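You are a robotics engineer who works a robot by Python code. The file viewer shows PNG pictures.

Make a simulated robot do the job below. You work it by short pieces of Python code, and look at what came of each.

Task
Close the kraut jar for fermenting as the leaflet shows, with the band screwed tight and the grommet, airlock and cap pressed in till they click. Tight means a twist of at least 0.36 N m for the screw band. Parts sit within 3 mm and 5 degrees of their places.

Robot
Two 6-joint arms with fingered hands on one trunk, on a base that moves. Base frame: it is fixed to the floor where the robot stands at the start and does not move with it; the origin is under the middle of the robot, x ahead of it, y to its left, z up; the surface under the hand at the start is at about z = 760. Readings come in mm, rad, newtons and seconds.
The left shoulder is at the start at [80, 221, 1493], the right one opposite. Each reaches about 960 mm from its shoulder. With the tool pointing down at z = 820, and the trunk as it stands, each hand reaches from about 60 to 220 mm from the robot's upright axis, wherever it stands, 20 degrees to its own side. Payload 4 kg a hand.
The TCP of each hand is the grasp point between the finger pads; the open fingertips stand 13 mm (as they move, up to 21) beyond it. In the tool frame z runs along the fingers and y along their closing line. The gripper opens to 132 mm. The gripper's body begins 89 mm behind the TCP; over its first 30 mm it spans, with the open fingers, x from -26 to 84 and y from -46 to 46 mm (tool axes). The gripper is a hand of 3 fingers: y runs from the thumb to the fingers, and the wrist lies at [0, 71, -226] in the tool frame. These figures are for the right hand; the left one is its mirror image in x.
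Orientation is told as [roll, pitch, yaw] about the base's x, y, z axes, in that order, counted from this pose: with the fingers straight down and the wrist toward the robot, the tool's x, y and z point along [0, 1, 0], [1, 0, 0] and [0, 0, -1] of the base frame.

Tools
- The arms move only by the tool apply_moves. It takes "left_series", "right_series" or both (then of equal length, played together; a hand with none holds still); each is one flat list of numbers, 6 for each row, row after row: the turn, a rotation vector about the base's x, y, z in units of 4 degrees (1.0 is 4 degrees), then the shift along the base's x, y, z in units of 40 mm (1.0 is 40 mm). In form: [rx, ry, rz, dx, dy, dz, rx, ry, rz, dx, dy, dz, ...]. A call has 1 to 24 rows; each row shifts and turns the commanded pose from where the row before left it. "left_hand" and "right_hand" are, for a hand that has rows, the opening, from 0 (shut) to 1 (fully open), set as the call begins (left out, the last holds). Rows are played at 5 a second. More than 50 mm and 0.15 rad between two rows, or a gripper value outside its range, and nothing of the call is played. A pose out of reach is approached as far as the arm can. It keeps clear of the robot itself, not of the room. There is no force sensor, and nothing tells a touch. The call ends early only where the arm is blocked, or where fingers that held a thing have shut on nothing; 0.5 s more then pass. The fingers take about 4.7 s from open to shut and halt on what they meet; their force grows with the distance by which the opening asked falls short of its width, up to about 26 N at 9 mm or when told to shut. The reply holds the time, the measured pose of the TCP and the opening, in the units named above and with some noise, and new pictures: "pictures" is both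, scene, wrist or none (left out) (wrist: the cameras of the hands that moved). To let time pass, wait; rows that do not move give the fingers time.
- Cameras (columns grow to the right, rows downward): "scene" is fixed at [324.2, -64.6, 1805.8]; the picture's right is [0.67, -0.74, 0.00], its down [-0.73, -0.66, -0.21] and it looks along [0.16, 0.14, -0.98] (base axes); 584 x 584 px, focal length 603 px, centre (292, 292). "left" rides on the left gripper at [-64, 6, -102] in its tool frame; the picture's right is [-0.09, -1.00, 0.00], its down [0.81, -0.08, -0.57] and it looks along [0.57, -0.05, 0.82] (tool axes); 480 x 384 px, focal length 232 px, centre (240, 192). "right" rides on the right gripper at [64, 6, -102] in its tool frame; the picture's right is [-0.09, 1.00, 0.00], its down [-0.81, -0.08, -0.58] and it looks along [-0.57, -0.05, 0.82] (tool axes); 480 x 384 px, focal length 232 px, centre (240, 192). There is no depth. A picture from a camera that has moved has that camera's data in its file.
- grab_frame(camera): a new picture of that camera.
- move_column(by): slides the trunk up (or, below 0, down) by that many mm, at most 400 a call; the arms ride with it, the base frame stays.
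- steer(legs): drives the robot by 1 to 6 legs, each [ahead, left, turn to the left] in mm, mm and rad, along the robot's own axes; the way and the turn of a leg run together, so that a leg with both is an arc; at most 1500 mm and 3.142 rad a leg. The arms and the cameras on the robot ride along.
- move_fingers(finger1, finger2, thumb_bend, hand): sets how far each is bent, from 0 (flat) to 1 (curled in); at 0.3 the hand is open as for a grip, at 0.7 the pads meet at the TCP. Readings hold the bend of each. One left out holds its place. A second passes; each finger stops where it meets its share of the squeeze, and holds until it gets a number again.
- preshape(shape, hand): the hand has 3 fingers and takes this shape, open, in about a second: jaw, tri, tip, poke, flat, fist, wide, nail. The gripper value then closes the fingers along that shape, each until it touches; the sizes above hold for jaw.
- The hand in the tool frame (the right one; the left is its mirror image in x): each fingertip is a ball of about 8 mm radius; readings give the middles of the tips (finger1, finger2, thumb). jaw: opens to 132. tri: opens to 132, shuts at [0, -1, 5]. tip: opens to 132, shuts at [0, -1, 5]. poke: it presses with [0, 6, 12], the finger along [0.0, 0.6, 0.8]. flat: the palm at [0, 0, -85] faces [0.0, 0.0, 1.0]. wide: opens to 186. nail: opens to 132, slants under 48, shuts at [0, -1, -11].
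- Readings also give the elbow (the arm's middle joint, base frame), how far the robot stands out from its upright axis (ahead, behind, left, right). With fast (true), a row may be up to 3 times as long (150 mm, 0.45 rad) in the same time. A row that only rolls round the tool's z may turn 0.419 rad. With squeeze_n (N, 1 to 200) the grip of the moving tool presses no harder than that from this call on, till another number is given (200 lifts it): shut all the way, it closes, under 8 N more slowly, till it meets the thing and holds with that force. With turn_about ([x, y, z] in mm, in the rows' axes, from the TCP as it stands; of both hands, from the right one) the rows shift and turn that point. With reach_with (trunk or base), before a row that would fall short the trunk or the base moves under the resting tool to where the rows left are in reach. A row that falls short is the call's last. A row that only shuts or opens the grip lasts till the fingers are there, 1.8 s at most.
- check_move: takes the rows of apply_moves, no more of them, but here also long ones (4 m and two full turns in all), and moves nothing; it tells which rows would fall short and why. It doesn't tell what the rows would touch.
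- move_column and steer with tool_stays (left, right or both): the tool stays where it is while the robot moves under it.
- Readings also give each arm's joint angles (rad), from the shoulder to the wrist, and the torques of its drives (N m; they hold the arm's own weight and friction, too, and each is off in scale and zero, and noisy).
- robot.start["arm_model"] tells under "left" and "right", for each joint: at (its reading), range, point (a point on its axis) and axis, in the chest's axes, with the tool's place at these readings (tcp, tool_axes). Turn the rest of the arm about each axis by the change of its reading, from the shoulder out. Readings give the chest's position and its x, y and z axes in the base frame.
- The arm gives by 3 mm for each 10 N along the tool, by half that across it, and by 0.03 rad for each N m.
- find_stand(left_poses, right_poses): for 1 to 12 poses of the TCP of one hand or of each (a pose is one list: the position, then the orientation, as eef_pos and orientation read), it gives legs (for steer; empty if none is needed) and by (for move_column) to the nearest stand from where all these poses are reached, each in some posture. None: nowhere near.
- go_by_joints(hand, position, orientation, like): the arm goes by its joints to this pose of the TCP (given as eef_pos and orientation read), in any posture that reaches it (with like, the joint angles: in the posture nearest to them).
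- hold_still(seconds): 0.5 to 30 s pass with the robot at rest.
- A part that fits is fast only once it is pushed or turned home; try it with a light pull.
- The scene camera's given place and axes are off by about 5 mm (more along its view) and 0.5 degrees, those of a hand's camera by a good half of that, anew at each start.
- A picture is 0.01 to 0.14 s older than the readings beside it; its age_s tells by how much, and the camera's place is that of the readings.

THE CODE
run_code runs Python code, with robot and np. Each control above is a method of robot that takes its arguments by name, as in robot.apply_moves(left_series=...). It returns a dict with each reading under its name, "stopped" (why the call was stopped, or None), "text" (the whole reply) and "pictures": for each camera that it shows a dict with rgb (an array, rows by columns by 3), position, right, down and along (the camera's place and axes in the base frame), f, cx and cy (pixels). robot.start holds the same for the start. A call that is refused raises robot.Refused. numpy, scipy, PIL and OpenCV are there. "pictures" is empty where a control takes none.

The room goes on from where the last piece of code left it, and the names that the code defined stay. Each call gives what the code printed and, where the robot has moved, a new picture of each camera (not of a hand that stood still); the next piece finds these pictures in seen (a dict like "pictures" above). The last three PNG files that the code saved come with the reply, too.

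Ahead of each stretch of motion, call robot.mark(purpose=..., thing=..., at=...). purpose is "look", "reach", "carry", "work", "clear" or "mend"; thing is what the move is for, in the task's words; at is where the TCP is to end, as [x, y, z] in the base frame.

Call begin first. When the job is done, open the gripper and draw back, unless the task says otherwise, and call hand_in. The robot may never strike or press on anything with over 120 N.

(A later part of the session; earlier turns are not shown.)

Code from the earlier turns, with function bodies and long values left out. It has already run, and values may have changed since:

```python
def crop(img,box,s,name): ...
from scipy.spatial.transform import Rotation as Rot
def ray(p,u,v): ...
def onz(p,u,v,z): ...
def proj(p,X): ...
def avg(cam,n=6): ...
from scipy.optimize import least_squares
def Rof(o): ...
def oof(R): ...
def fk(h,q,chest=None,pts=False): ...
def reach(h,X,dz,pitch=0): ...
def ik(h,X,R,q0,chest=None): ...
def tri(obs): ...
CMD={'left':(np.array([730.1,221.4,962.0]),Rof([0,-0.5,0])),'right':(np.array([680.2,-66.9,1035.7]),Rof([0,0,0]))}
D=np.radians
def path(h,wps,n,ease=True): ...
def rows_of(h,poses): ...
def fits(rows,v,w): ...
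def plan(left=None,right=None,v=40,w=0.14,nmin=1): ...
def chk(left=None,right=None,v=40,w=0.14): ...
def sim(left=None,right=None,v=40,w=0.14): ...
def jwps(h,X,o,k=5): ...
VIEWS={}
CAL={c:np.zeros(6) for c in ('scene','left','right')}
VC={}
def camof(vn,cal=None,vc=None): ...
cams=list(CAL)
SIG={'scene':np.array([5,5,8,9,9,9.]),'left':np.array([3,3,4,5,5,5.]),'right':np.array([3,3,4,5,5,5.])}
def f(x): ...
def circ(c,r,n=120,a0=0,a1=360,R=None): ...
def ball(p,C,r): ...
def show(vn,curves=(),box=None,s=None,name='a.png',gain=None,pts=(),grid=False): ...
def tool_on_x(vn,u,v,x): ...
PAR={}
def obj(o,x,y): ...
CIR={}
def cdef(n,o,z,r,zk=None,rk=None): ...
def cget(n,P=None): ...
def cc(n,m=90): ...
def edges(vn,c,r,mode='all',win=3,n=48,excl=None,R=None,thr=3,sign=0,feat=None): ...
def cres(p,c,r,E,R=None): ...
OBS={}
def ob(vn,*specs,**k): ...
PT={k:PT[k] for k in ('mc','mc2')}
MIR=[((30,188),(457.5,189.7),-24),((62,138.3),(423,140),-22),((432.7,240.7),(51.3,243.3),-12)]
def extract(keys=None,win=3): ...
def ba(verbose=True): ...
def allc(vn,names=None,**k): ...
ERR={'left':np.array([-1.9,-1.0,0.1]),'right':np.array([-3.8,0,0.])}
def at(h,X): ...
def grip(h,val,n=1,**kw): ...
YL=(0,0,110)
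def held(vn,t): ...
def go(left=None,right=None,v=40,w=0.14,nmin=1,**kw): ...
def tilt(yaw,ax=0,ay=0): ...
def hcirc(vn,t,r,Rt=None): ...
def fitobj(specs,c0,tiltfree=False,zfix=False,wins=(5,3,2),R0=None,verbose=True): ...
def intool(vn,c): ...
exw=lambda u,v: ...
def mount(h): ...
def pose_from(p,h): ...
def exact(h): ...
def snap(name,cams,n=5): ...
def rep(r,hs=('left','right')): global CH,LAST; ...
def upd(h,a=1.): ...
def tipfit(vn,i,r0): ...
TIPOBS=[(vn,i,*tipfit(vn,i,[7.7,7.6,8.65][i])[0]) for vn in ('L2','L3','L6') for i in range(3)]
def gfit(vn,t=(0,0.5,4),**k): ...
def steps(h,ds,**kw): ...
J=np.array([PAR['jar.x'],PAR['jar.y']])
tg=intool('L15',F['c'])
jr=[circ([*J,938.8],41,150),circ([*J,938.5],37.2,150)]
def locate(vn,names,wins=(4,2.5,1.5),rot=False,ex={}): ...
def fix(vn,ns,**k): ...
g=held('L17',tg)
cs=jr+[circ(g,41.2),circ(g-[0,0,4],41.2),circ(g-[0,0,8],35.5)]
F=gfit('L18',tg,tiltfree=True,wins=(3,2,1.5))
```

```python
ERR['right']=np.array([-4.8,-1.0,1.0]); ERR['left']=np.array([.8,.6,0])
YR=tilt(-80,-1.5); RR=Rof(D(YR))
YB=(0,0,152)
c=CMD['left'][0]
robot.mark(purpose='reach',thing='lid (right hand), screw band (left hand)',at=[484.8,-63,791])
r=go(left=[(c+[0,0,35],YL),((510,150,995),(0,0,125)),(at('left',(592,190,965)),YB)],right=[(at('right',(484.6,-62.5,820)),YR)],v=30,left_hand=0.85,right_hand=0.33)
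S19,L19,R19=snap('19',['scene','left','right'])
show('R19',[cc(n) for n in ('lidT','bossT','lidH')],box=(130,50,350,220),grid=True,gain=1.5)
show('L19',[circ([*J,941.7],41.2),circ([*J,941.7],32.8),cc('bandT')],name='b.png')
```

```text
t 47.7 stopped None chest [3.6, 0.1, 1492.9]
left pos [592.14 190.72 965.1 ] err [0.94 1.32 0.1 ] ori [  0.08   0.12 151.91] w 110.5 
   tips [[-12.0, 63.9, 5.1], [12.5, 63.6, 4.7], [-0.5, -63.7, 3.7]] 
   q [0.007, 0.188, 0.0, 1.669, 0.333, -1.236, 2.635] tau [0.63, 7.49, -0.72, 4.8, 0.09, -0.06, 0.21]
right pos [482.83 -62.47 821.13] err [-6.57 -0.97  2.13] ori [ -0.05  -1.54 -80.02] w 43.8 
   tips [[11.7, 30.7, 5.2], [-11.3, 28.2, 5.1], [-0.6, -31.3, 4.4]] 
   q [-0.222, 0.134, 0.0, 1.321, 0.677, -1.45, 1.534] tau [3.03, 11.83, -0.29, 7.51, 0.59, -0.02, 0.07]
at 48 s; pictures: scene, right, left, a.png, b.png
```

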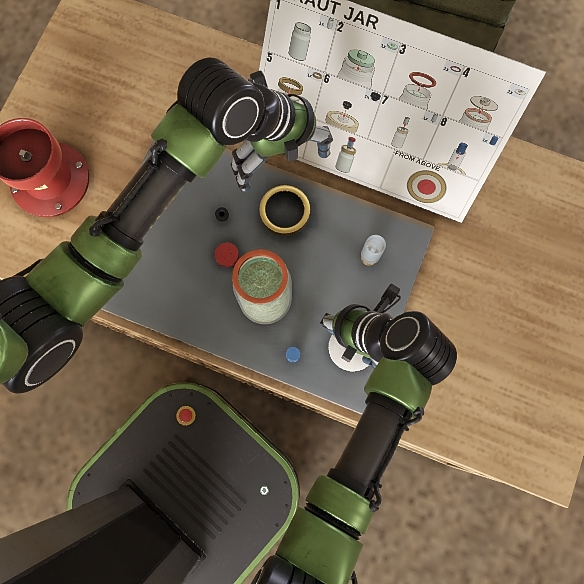

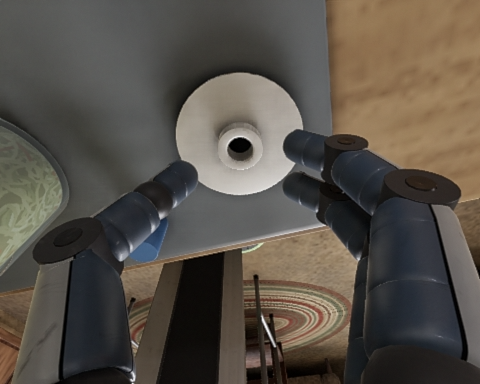

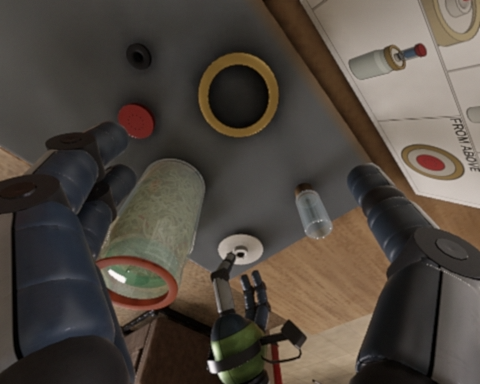

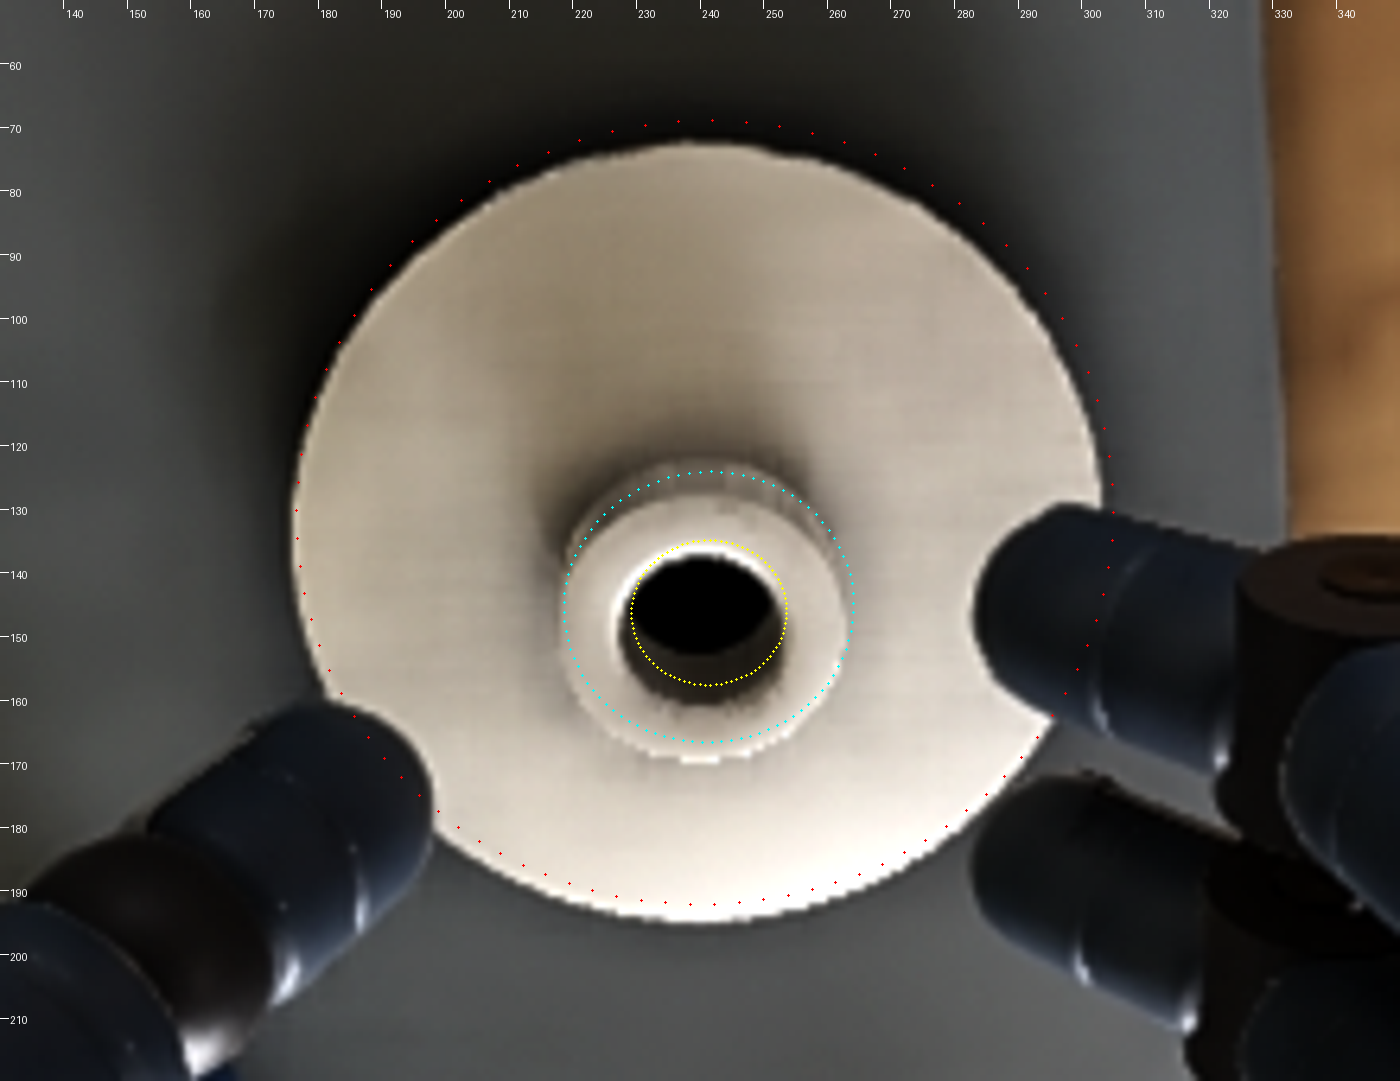

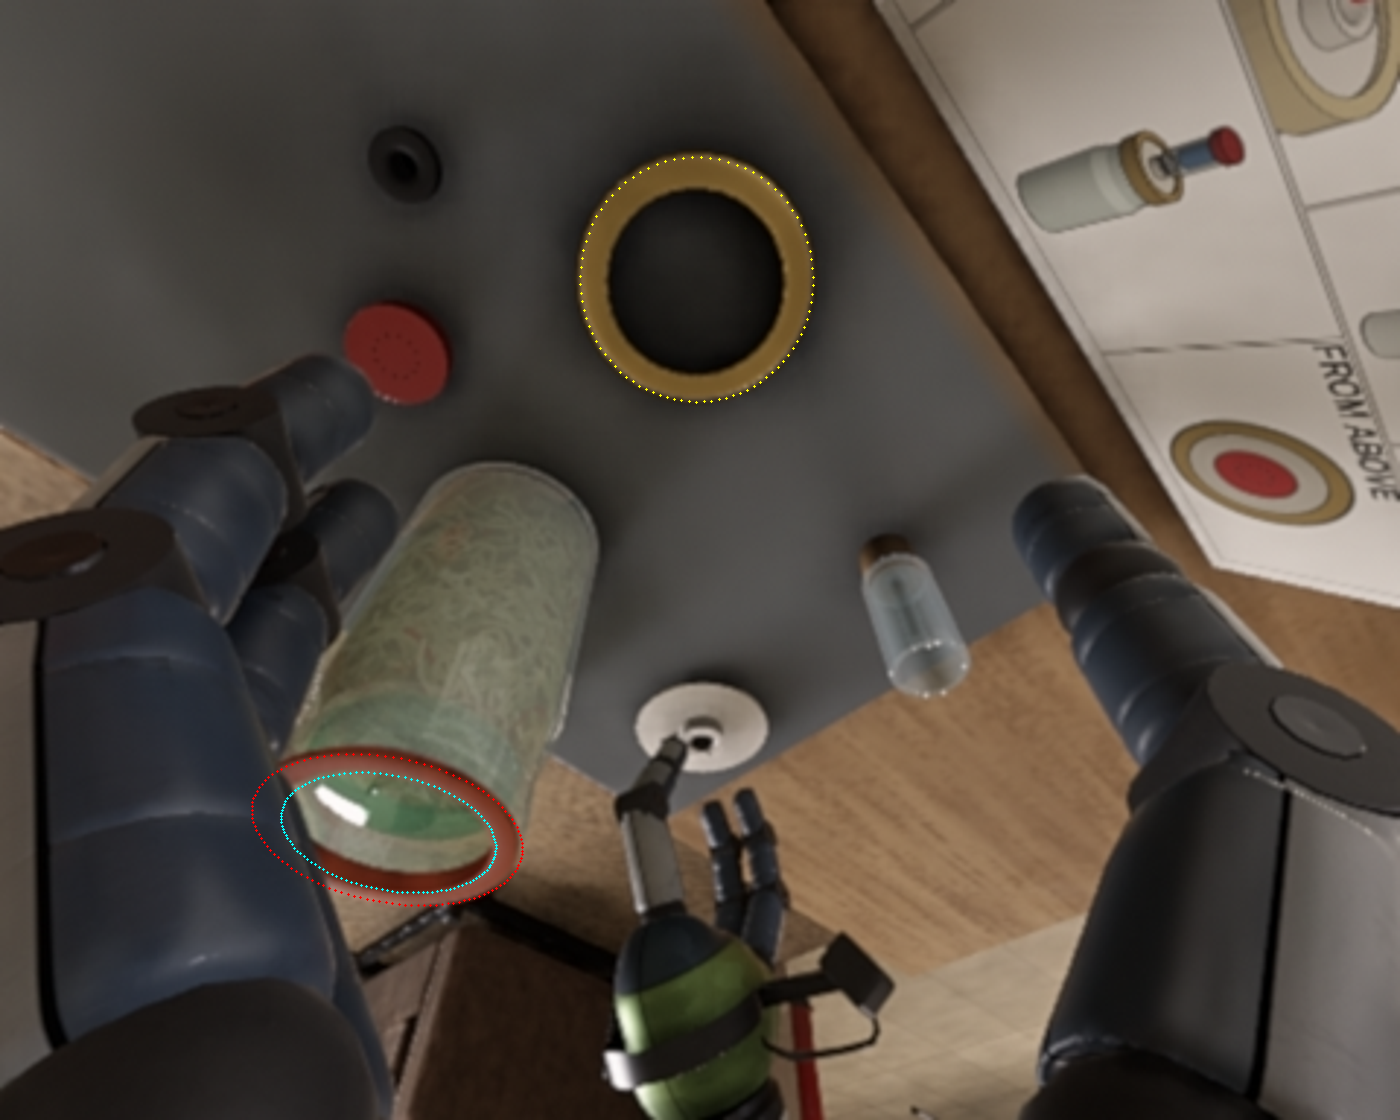

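```python
import inspect
VS=np.array([.7,.7,.6,1.5,1.5,1.5])
def ba(verbose=True):
    vs=sorted({vn for vn,n in OBS if vn[0]!='S'})
    keys=sorted({k for (vn,n) in OBS for k in CIR[n]}|{k+'.'+a for k in PT for a in 'xyz'})
    x0=np.r_[np.concatenate([CAL[c] for c in cams]),np.concatenate([VC.get(v,np.zeros(6)) for v in vs]),[PAR[k] for k in keys]]
    o1=18+6*len(vs); allv={vn for vn,n in OBS}|{a for o in PT.values() for a,_,_ in o}
    PF={vn:pose_from(VIEWS[vn],VIEWS[vn]['cam']) for vn in [t[0] for t in TIPOBS]+['L1','R1']}
    def un(x): return {c:x[6*i:6*i+6] for i,c in enumerate(cams)},{v:x[18+6*i:24+6*i] for i,v in enumerate(vs)},{**PAR,**dict(zip(keys,x[o1:]))}
    def f(x,det=False):
        cal,vc,P=un(x); cm={v:camof(v,cal,vc) for v in allv}; c0={v:camof(v,cal,{}) for v in PF}
        res=[cal[c]/SIG[c] for c in cams]+[vc[v]/VS for v in vs]+[(x[o1:]-x0[o1:])/20]; dd={}
        for (vn,n),o in OBS.items():
            if len(o['E'])==0: continue
            e=cres(cm[vn],*cget(n,P),o['E']); dd[(vn,n)]=e
            e=np.sign(e)*np.sqrt(np.log1p((e/.5)**2))*.5
            res.append(e/o.get('sig',1.2))
        for k in PT:
            for a,u,v in PT[k]: res.append((proj(cm[a],[P[k+'.'+t] for t in 'xyz'])-[u,v])/.8)
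        for vn,i,u,v in TIPOBS:
            p=c0[vn]; e=proj(p,PF[vn][0]+PF[vn][1]@p['tips'][i])-[u,v]; res.append(e/.8); dd[(vn,'tip%d'%i)]=e
        for a,b,xx in MIR:
            X,R=PF['L1']; o,d=ray(c0['L1'],*a); o=R.T@(o-X); d=R.T@d; t=(o+d*(xx-o[0])/d[0])*[-1,1,1]
            X,R=PF['R1']; e=proj(c0['R1'],X+R@t)-b; res.append(e/1.5); dd[('mir',xx)]=e
        return dd if det else np.concatenate(res)
    s=least_squares(f,x0,max_nfev=8)
    cal,vc,P=un(s.x); CAL.update(cal); VC.update(vc); PAR.update(P)
    for v in vs:
        p=VIEWS[v]; p['X']=pose_from(p,p['cam'])[0]+np.array([p['right'],p['down'],p['along']]).T@VC[v][:3]
    if verbose:
        sd=np.sqrt(np.diag(np.linalg.inv(s.jac.T@s.jac)))
        for c in cams: print(c,CAL[c])
        print({v:VC[v].round(1).tolist() for v in vs})
        print(', '.join('%s=%.1f(%.1f)'%(k,PAR[k],d) for k,d in zip(keys,sd[o1:])))
        print('; '.join('%s/%s n%d %.2f/%.2f'%(k[0],k[1],len(e),np.median(e),np.std(e)) for k,e in f(s.x,True).items() if verbose>1 or np.std(e)>.6 or abs(np.median(e))>.4))
TIPOBS+=[('R19',i,*tipfit('R19',i,[7.7,7.6,8.65][i])[0]) for i in range(3)]
exr=lambda u,v:(u<203 and v>155) or (u>278 and v>125)
fix('R19',['lidT','bossT'],ex={'lidT':exr})
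cdef('bossB','lid',779,None,None,'bossT.r')
ob('R19','lidT',excl=exr);ob('R19','bossT','lidH','bossB:near',win=1.8)
ob('L19','bandT','bandI','gromT:far','airT:far');ob('L19','gromH',win=1.5);ob('L19','capT',excl=lambda u,v:u<132 and v>118);ob('L19','lidT',excl=lambda u,v:u<238 and v>252)
obj('g2',447,105.6);cdef('g2T','g2',941.7,None,None,'gaskT.r');cdef('g2I','g2',None,None,'g2T.z','gaskI.r')
ob('S19','g2T:far','g2I:near');ob('L19','g2T:far','g2I:near',excl=lambda u,v:u<112);ob('L18','g2T:far','g2I:near');ob('R18','g2T:far','g2I:near',excl=lambda u,v:u<157-(v-300)*.25)
extract(lambda v,n:v[1:] in('18','19'),win=2.5);ba(False);extract(lambda v,n:v[1:] in('18','19'),win=1.8);ba()
print(VIEWS['R19']['X']-CMD['right'][0],VIEWS['L19']['X']-CMD['left'][0])
allc('R19',['lidT','bossT','lidH','bossB'],box=(160,60,320,205),gain=1.5)
```

```text
R19 true pos [484.74 -63.04 820.21] true err [-4.66 -1.54  1.21] shift [ 1.91 -0.57 -0.92]
scene [ 0.98 -0.11 -1.24 -3.7   2.02  1.62]
left [-1.46  1.85  2.66 -4.17 -1.51  3.78]
right [ 0.9   1.64  2.92  2.11 -8.21 -2.1 ]
{'L1': [-0.1, -0.4, -0.1, 0.4, -0.0, -0.4], 'L10': [0.0, 0.9, 0.5, -1.4, -0.6, 0.3], 'L11': [0.2, 0.2, 0.1, 0.3, 0.5, -0.2], 'L18': [0.0, 1.1, -0.2, -0.6, 0.1, 0.0], 'L19': [0.1, 0.2, 0.5, -0.4, 0.2, 0.5], 'L2': [-0.1, -0.3, -0.2, 0.3, -0.1, -0.0], 'L3': [-0.6, 0.3, 0.0, -0.2, -0.4, -0.1], 'L5': [0.0, -0.1, 0.1, 0.1, 0.0, 0.0], 'L9': [0.0, -0.3, -0.2, 0.2, -0.1, 0.3], 'R0': [0.1, 0.2, -0.0, -0.2, -0.3, -0.0], 'R1': [-0.6, 0.6, 0.2, -0.7, -0.6, -0.6], 'R18': [-0.4, -0.4, 0.1, 0.5, -0.3, 0.4], 'R19': [0.4, -1.0, -0.3, 0.9, 0.2, 0.0]}
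air.x=625.0(0.4), air.y=18.3(0.5), airT.r=16.9(0.3), airT.z=856.9(0.9), band.x=587.5(0.4), band.y=186.1(0.4), bandI.r=34.4(0.1), bandT.r=45.1(0.2), bandT.z=791.4(0.8), bossB.z=779.6(1.2), bossT.r=13.9(0.1), bossT.z=789.5(0.8), cap.x=459.6(0.5), cap.y=208.7(0.4), capT.r=21.2(0.1), capT.z=782.5(0.9), flo.x=405.8(0.7), flo.y=2.8(0.5), floT.r=11.6(0.2), floT.z=805.4(1.0), g2.x=447.4(0.5), g2.y=105.9(0.4), g2T.z=941.7(0.6), gask.x=499.4(0.5), gask.y=381.9(0.5), gaskI.r=32.8(0.1), gaskT.r=41.1(0.2), gaskT.z=779.2(0.9), grom.x=507.2(0.5), grom.y=264.5(0.4), gromH.r=4.9(0.1), gromT.r=11.8(0.2), gromT.z=787.2(1.0), jar.x=447.6(0.5), jar.y=105.1(0.4), jarI.r=37.1(0.4), jarI.z=938.6(0.7), jarT.r=41.0(0.3), jarT.z=939.2(0.8), knobB.z=783.8(0.9), knobT.r=11.7(0.1), knobT.z=795.0(0.9), lid.x=484.5(0.4), lid.y=-63.4(0.4), lidH.r=7.8(0.1), lidT.r=41.3(0.1), lidT.z=779.0(0.8), mat=771.7(1.1), mc.x=412.5(1.2), mc.y=-154.8(1.0), mc.z=768.6(2.5), mc2.x=227.6(1.5), mc2.y=350.1(1.0), mc2.z=769.8(1.5), w2.x=289.6(0.9), w2.y=292.1(0.8), wt.x=291.9(0.6), wt.y=285.3(0.4), wtB.z=774.1(1.2), wtT.r=34.2(0.3), wtT.z=782.9(1.1)
L1/wtT n21 0.05/0.73; L1/jarT n23 0.07/0.79; L2/knobT n47 0.13/0.71; R1/jarT n10 -0.56/0.64; L3/wtT n12 0.17/0.65; L3/knobT n40 0.05/0.62; L5/knobT2 n29 0.40/0.79; L5/knobB2 n46 0.02/0.71; L10/jarI n11 0.13/0.65; L1/jarI n15 0.19/0.79; S1/jarI n16 -0.08/0.93; L19/airT n22 -0.06/0.63; L19/g2T n14 0.48/1.08; L19/g2I n15 -0.14/0.63; R18/g2T n8 0.43/0.30; L2/tip0 n2 -0.45/0.02; L3/tip2 n2 -1.06/0.60; R19/tip0 n2 0.71/1.22; R19/tip1 n2 -0.99/1.29; R19/tip2 n2 0.52/0.43
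[-5.5  -1.25  1.8 ] [ 0.86  0.83 -0.22]
at 48 s; pictures: a.png
```

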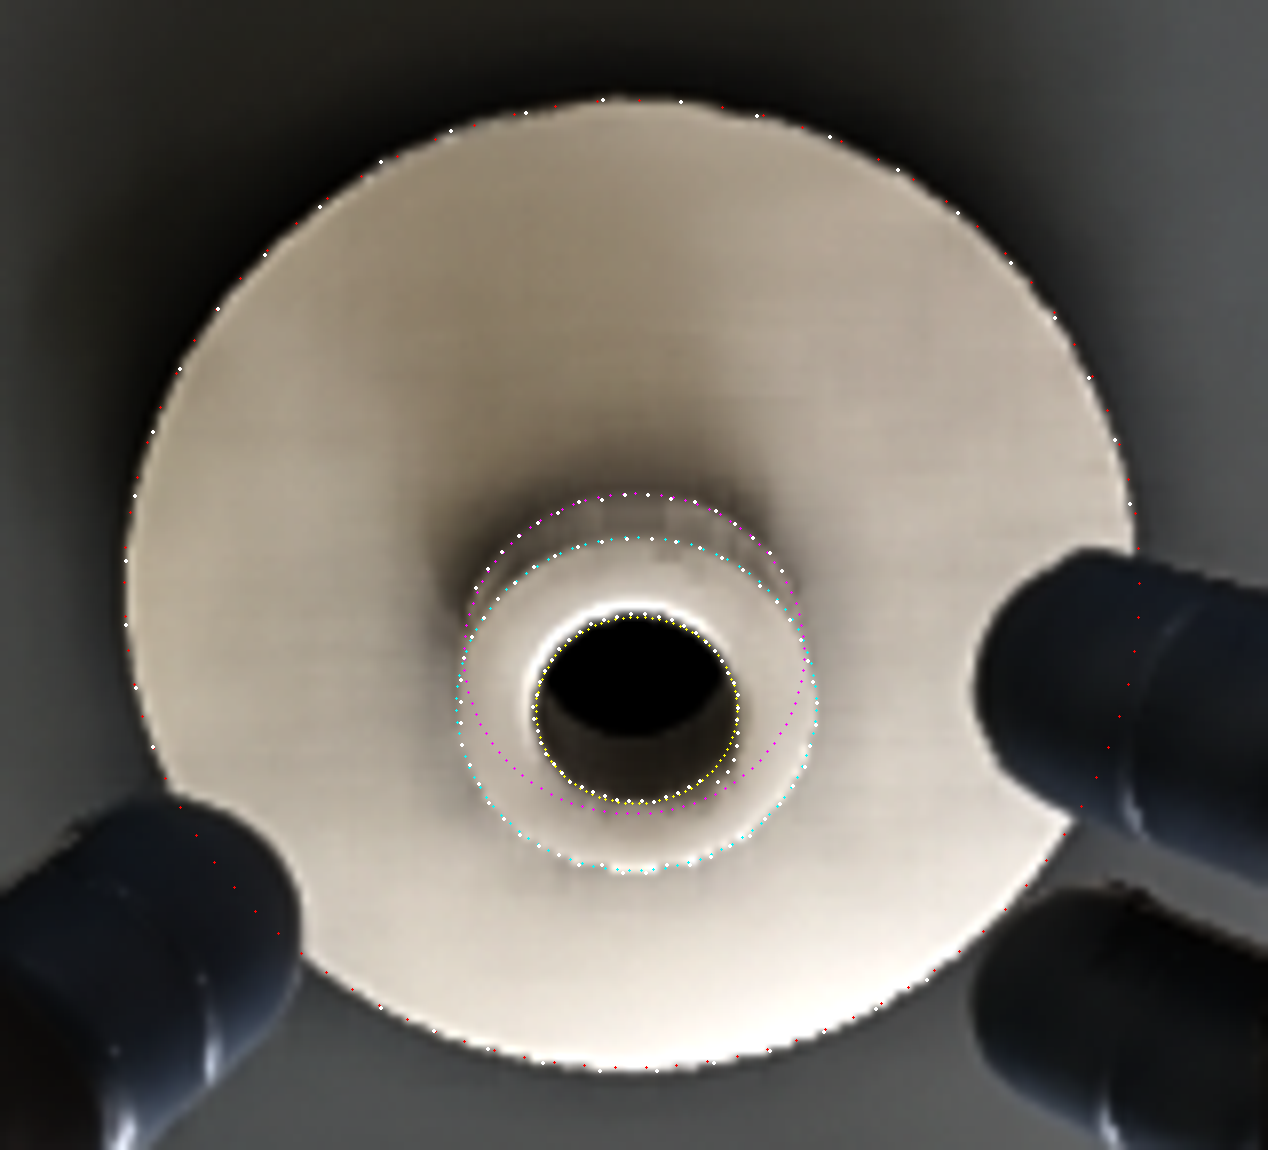

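```python
ERR['right']=np.array([-5.2,-1.1,1.4])
T=np.array([PAR['lid.x'],PAR['lid.y'],783.8])-RR@[0,1.3,5]
r=go(right=[(at('right',T+[0,0,7]),YR),(at('right',T),YR)],v=9,right_hand=0.275)
R20,=snap('20',['right'])
def lfit(vn,t=(0,1.3,12),ex=lambda u,v:(u<212 and v>152) or (u>262 and v>125),**k):
    F=fitobj([(vn,0,41.3,'all',dict(n=120,excl=ex)),(vn,10.5,7.8,'all',dict(n=40,win=3))],held(vn,t),**k); print(vn,'in tool',intool(vn,F['c'])); return F
F=lfit('R20',tiltfree=True)
t=intool('R20',F['c'])
if abs(t[0])<2.2 and abs(t[1]-1.3)<2.5 and t[2]<13.5:
    r=grip('right',0.0,squeeze_n=7)
    robot.mark(purpose='carry',thing='lid',at=[447.4,107,956])
    r=steps('right',[(0,0,z) for z in (1,1,1.5,3,5,5)])
    R21,=snap('21',['right'])
    F=lfit('R21',tiltfree=True)
    show('R21',F['curves'],box=(140,60,340,230),gain=1.3,grid=True)
```

```text
t 49.1 stopped None chest [2.1, 1.9, 1492.3]
right pos [484.86 -61.57 790.18] err [-4.6  -0.67  2.82] ori [  0.19  -1.24 -80.04] w 36.4 
   tips [[11.6, 25.5, 4.7], [-12.0, 26.3, 5.5], [0.2, -27.9, 3.8]] 
   q [-0.22, 0.161, 0.0, 1.197, 0.691, -1.374, 1.471] tau [3.95, 9.81, -0.43, 4.92, -0.08, -0.03, -0.15]
fit [485.   -62.97 776.56  -0.43   1.01] [(61, -0.01, 0.17), (36, 0.06, 0.22)]
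R20 in tool [-0.15  1.11 13.65]
at 49 s; pictures: scene, right
```

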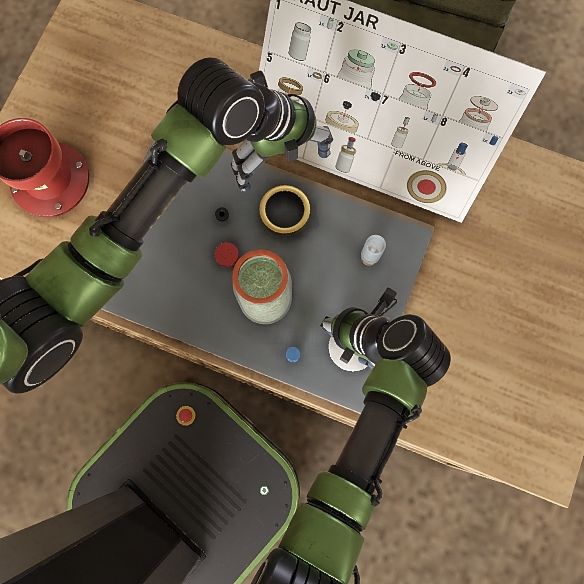

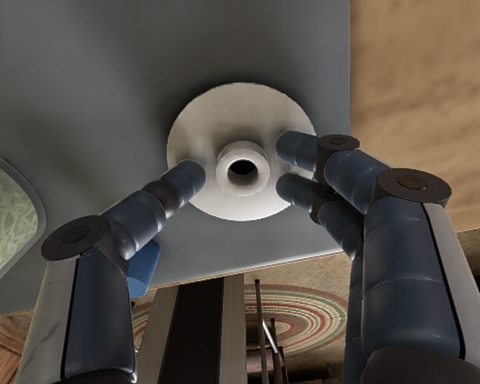

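```python
r=grip('right',0.0,squeeze_n=7)
robot.mark(purpose='carry',thing='lid',at=[447.4,107,956])
r=steps('right',[(0,0,z) for z in (1,1,1.5,3,5,5)])
R21,=snap('21',['right'])
F=lfit('R21',tiltfree=True)
show('R21',F['curves'],box=(140,60,340,230),gain=1.3,grid=True)
```

```text
t 51.0 stopped None chest [3.0, 0.1, 1491.7]
right pos [483.54 -63.19 791.61] err [-5.92 -2.3   4.24] ori [  0.16  -1.34 -80.09] w 22.1 
   tips [[12.0, 18.8, 5.1], [-11.5, 21.4, 5.5], [0.0, -16.2, 3.1]] 
   q [-0.22, 0.162, 0.0, 1.197, 0.689, -1.374, 1.47] tau [2.45, 9.11, 0.1, 4.82, 0.22, -0.04, -0.03]
t 52.9 stopped None chest [3.4, 0.2, 1491.7]
right pos [483.83 -63.41 804.7 ] err [-5.63 -2.52  0.83] ori [  0.08  -1.45 -80.  ] w 21.3 
   tips [[12.0, 18.8, 5.1], [-11.5, 21.4, 5.5], [-0.1, -17.6, 3.9]] 
   q [-0.223, 0.143, 0.0, 1.264, 0.681, -1.412, 1.506] tau [2.83, 11.22, 0.27, 6.18, 0.65, -0.17, 0.0]
fit [484.22 -67.21 791.2   -1.14  -0.07] [(62, 0.01, 0.23), (37, 0.06, 0.33)]
R21 in tool [-0.3   3.47 13.58]
at 53 s; pictures: scene, right, a.png
```

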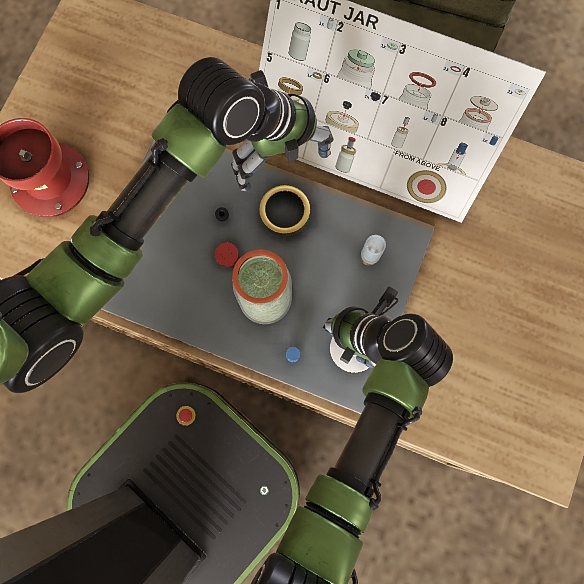

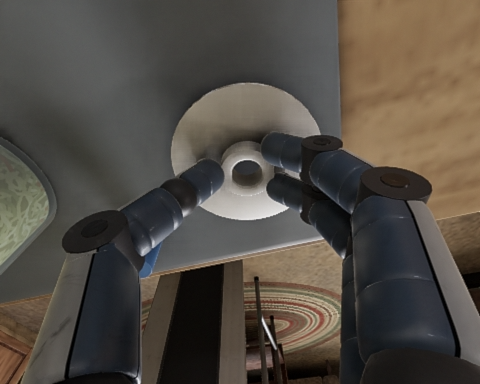

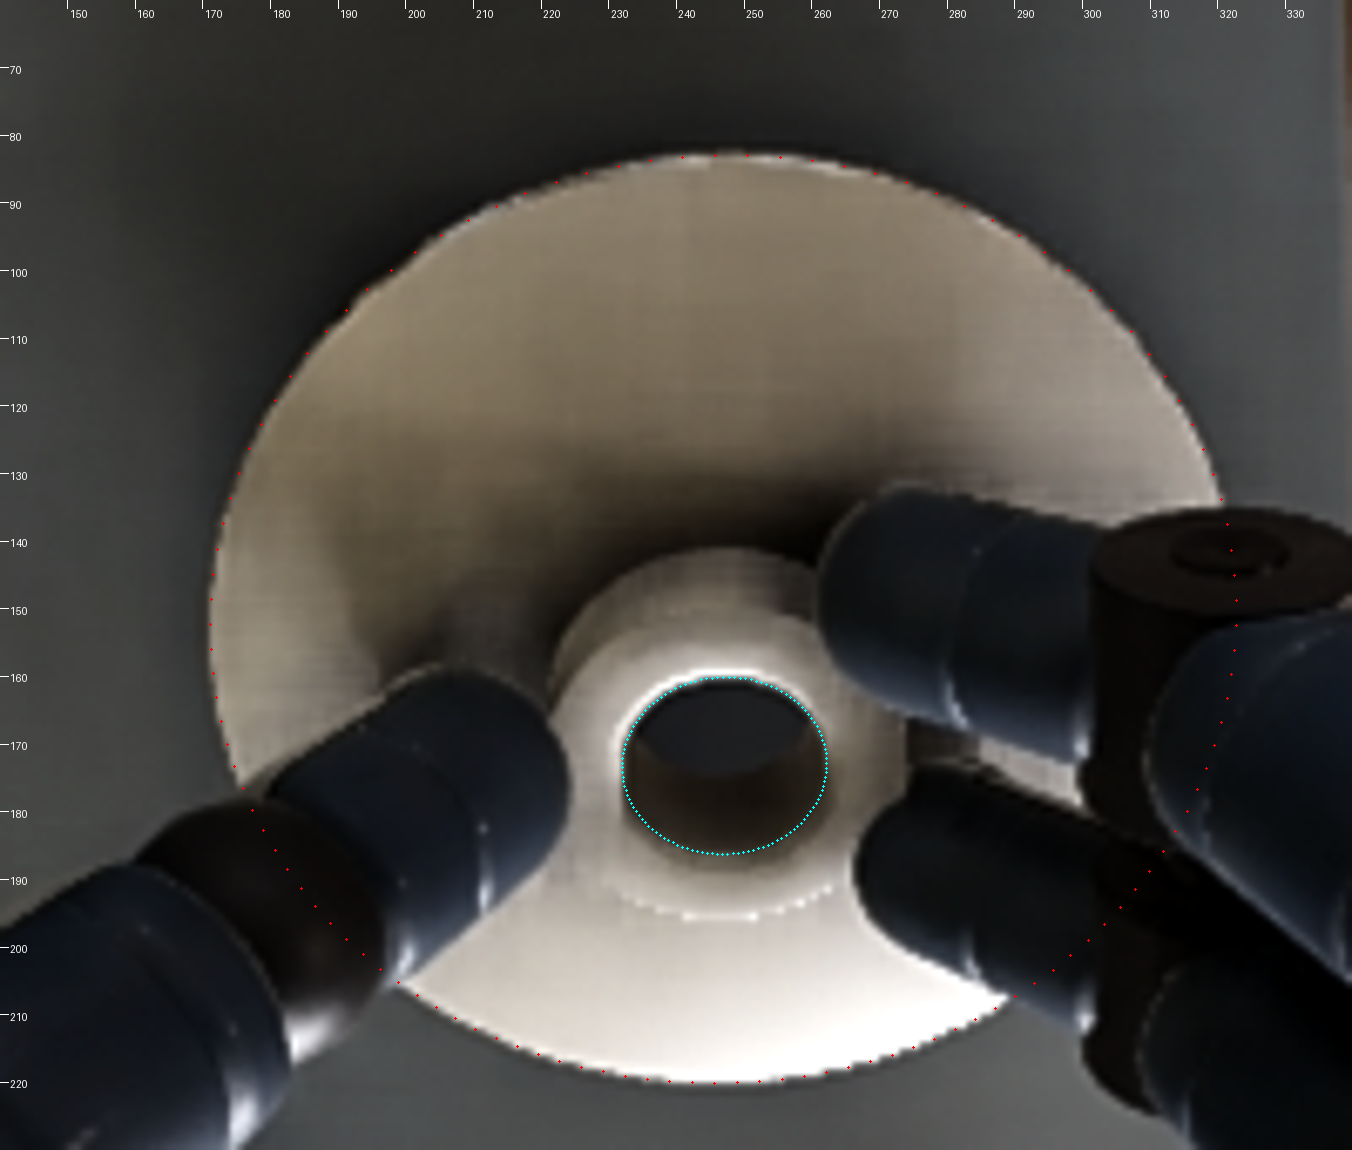

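```python
tl=intool('R21',F['c'])
J=np.array([PAR['jar.x'],PAR['jar.y']]); G=np.array([PAR['g2.x'],PAR['g2.y']])
T=np.array([*(J+G)/2,955])-RR@tl
c=CMD['right'][0]
r=go(right=[(c+[-2,6,50],YR),((478,-10,945),YR),((462,55,985),YR),(at('right',T),YR)],v=24)
S22,L22,R22=snap('22',['scene','left','right'])
fix('L22',['bandT','bandI','gromT:far'])
F=lfit('R22',tl,tiltfree=True,wins=(2,1.5))
show('R22',F['curves']+[cc('g2T'),cc('capT'),cc('floT')],gain=1,grid=True)
show('L22',F['curves']+[cc('g2T')],box=(80,235,200,345),gain=1,grid=True,name='b.png')
```

```text
t 56.4 stopped None chest [4.1, 2.0, 1491.6]
right pos [447.62 109.22 966.98] err [-4.7  -1.24 -0.1 ] ori [ -0.29  -1.88 -79.98] w 21.3 
   tips [[12.0, 18.8, 5.1], [-11.5, 21.4, 5.5], [-0.1, -17.6, 3.9]] 
   q [-0.614, 0.23, 0.0, 1.628, 0.595, -1.545, 2.094] tau [2.97, 13.12, 0.01, 7.5, 0.68, 0.26, -0.01]
L22 true pos [592.57 190.22 965.31] true err [1.37 0.82 0.31] shift [ 0.45 -1.47 -0.08]
fit [448.16 105.38 953.89  -1.86  -0.06] [(60, -0.0, 0.2), (38, 0.14, 0.4)]
R22 in tool [-0.07  3.44 13.22]
at 56 s; pictures: scene, right, a.png, b.png
```

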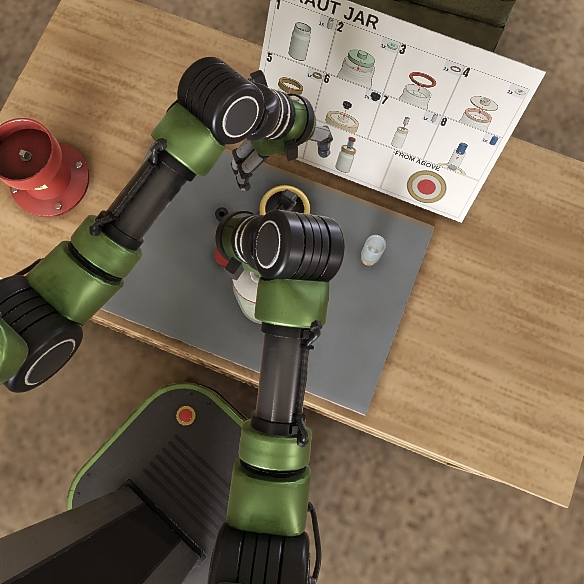

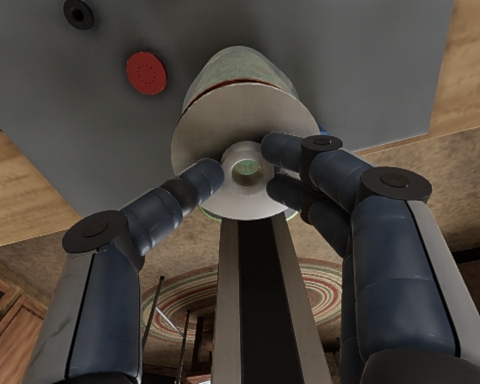

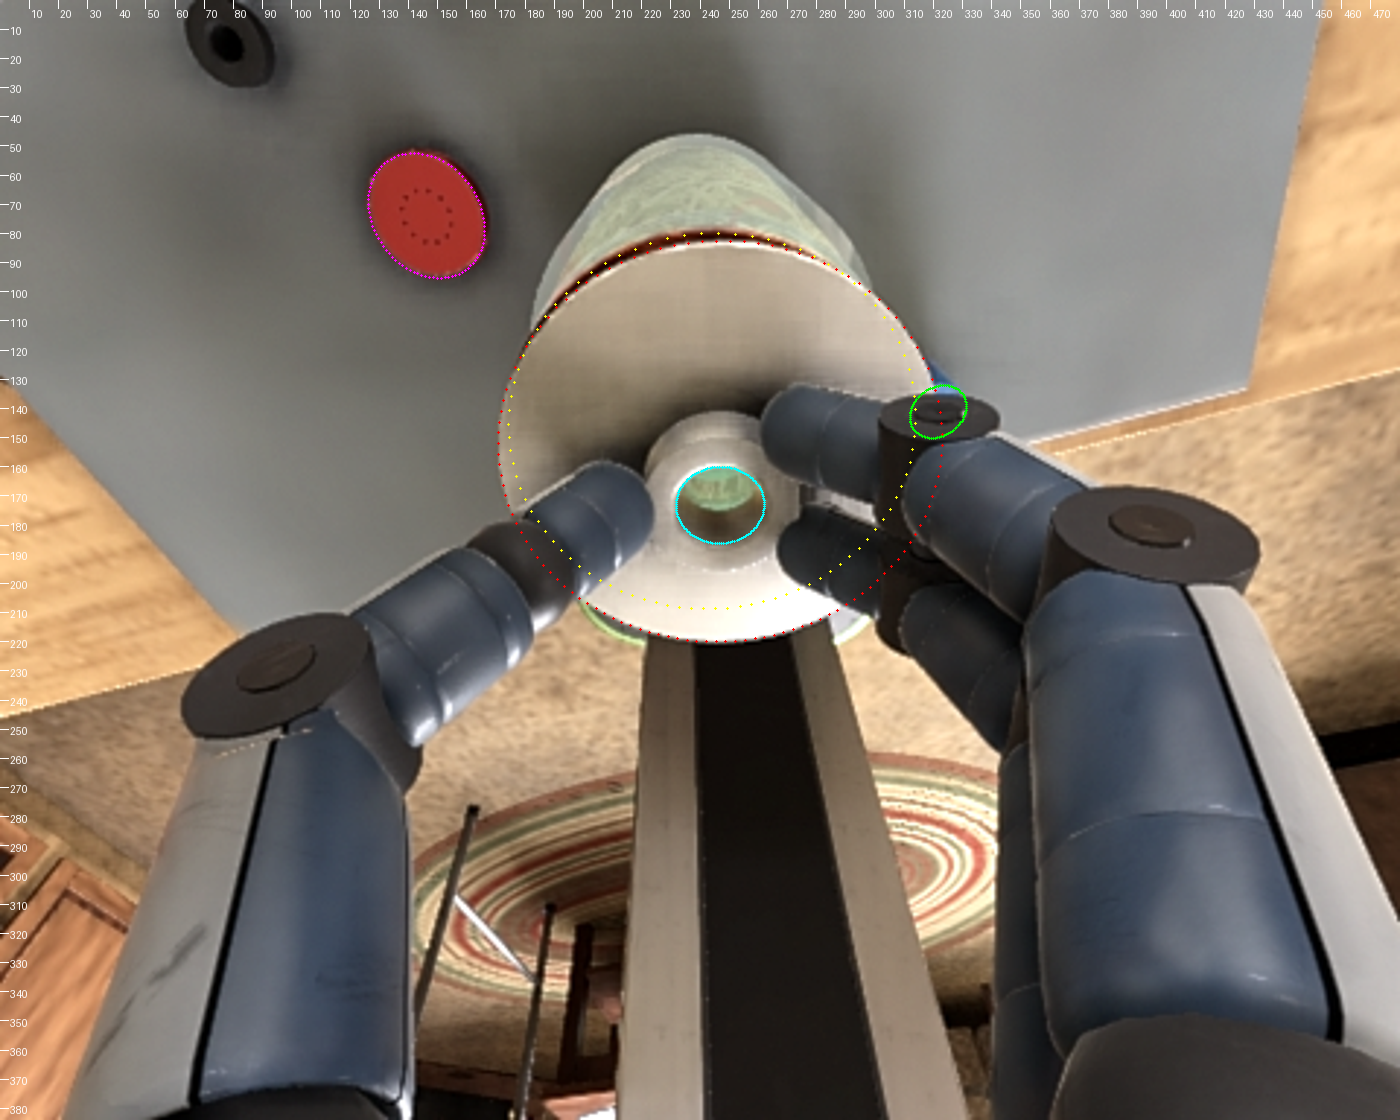

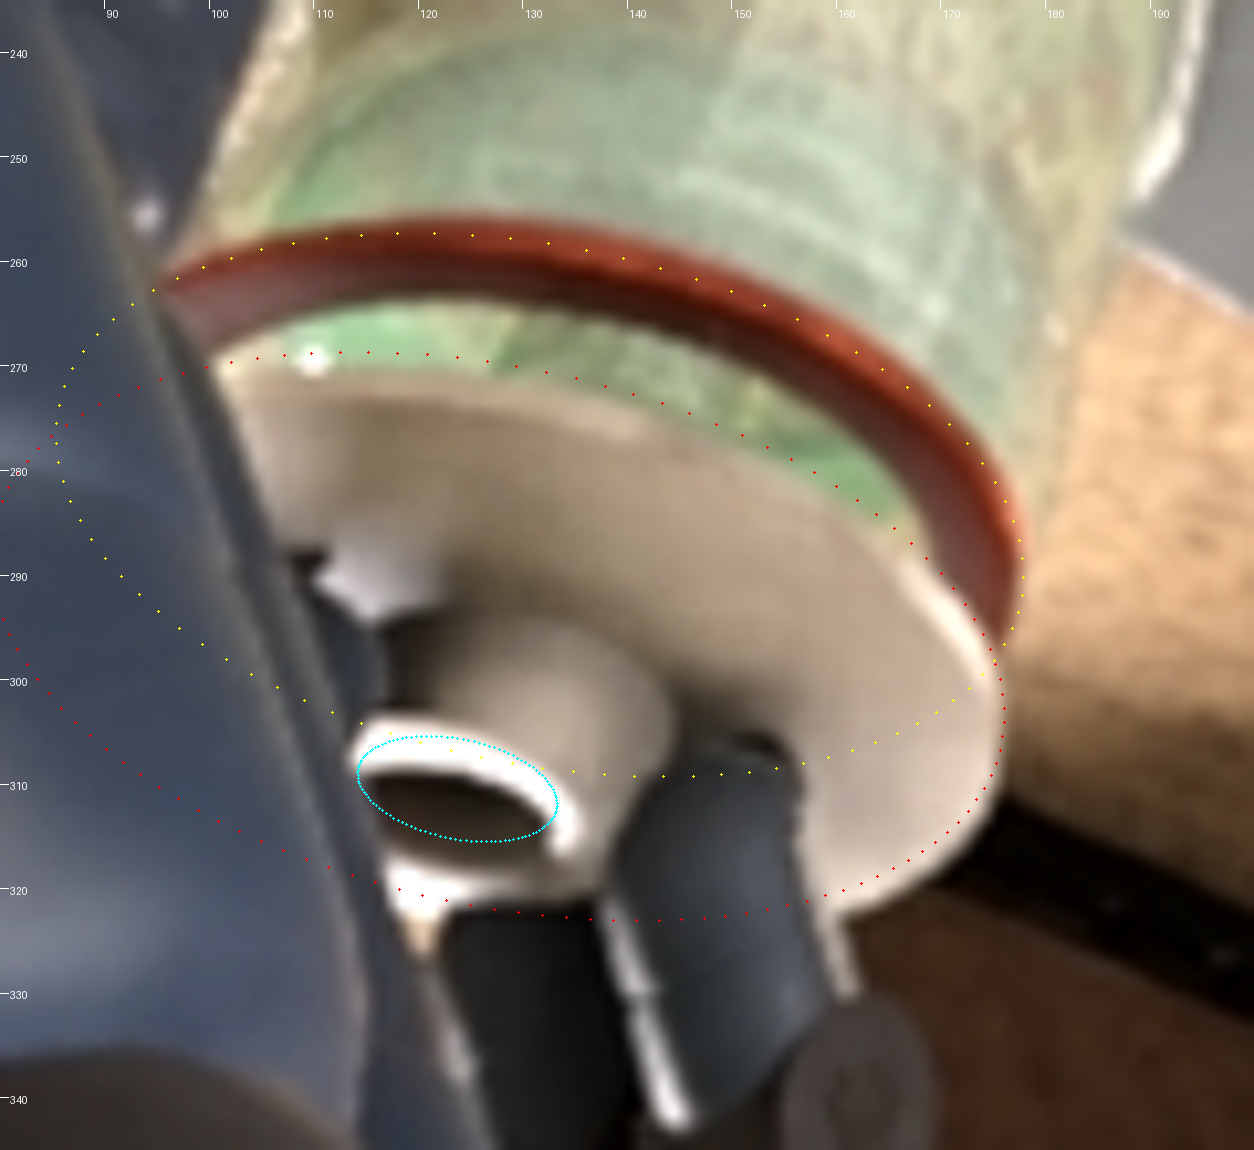

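```python
def fitobj(specs,c0,tiltfree=False,zfix=False,wins=(5,3,2),R0=None,verbose=True,rfree=False):
    x=np.r_[np.array(c0,float),0,0,0]; R0=np.eye(3) if R0 is None else R0; z0=x[2]
    Rx=lambda x:Rot.from_rotvec([x[3]/57.3,x[4]/57.3,0]).as_matrix()@R0
    rr=lambda x,r:r+(x[5] if r==specs[0][2] else 0)
    for w_ in wins:
        E=[]
        for vn,dz,r,m,kw in specs:
            kw=dict(kw); kw['win']=min(w_,kw.get('win',99))
            E.append(edges(vn,x[:3]+Rx(x)@[0,0,dz],rr(x,r),m,R=Rx(x),**kw))
        cm={s[0]:camof(s[0]) for s in specs}
        def f(x,det=False):
            R=Rx(x); res=[cres(cm[s[0]],x[:3]+R@[0,0,s[1]],rr(x,s[2]),e,R) for s,e in zip(specs,E) if len(e)]
            if det: return res
            return np.r_[np.concatenate(res),x[3:5]*(.03 if tiltfree else 100),(x[2]-z0)*(100 if zfix else .01),x[5]*(.1 if rfree else 100)]
        x=least_squares(f,x,loss='cauchy',f_scale=max(.5,w_/4)).x
    if verbose: print('fit',x,[(len(e),round(float(np.median(e)),2),round(float(np.std(e)),2)) for e in f(x,True)])
    R=Rx(x)
    return dict(c=x[:3],R=R,tilt=x[3:5],dr=x[5],curves=[circ(x[:3]+R@[0,0,s[1]],rr(x,s[2]),R=R) for s in specs],E={vn:np.concatenate([e for s,e in zip(specs,E) if s[0]==vn]) for vn in cm})
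fix('R22',['capT','gromT','g2T:near'],wins=(2,1.5),ex={'g2T':lambda u,v:u>265 or u<190})
exR=lambda u,v:(u<212 and v>152) or (u>262 and 125<v<206)
exL=lambda u,v:u<98+(v-265)*.4 or (u<163 and v>300)
F=fitobj([('R22',0,41.,'all',dict(n=120,excl=exR)),('R22',10.,7.7,'near',dict(n=40,win=3)),('L22',0,41.,'far',dict(n=120,excl=exL)),('L22',-1.5,41.,'near',dict(n=120,excl=exL)),('L22',10.,7.7,'near',dict(n=40,win=2))],held('R22',[1.3,3.5,10.8]),tiltfree=True,rfree=True,wins=(2.5,1.5))
print(intool('R22',F['c']),J,G)
show('R22',F['curves']+[cc('g2T')],box=(140,60,340,230),gain=1,pts=F['E']['R22'])
show('L22',F['curves']+[cc('g2T')],box=(80,235,200,345),gain=1,name='b.png',pts=F['E']['L22'])
```

```text
R22 true pos [447.34 109.   967.87] true err [-4.97 -1.46  0.78] shift [-0.28 -0.22  0.89]
fit [448.74 105.28 956.4   -2.09  -0.15  -0.25] [(69, -0.05, 0.29), (15, -0.17, 0.42), (10, 0.31, 0.13), (33, 0.36, 0.38), (16, -0.54, 0.25)]
[ 0.78  3.52 11.58] [447.58 105.14] [447.39 105.93]
at 56 s; pictures: a.png, b.png
```

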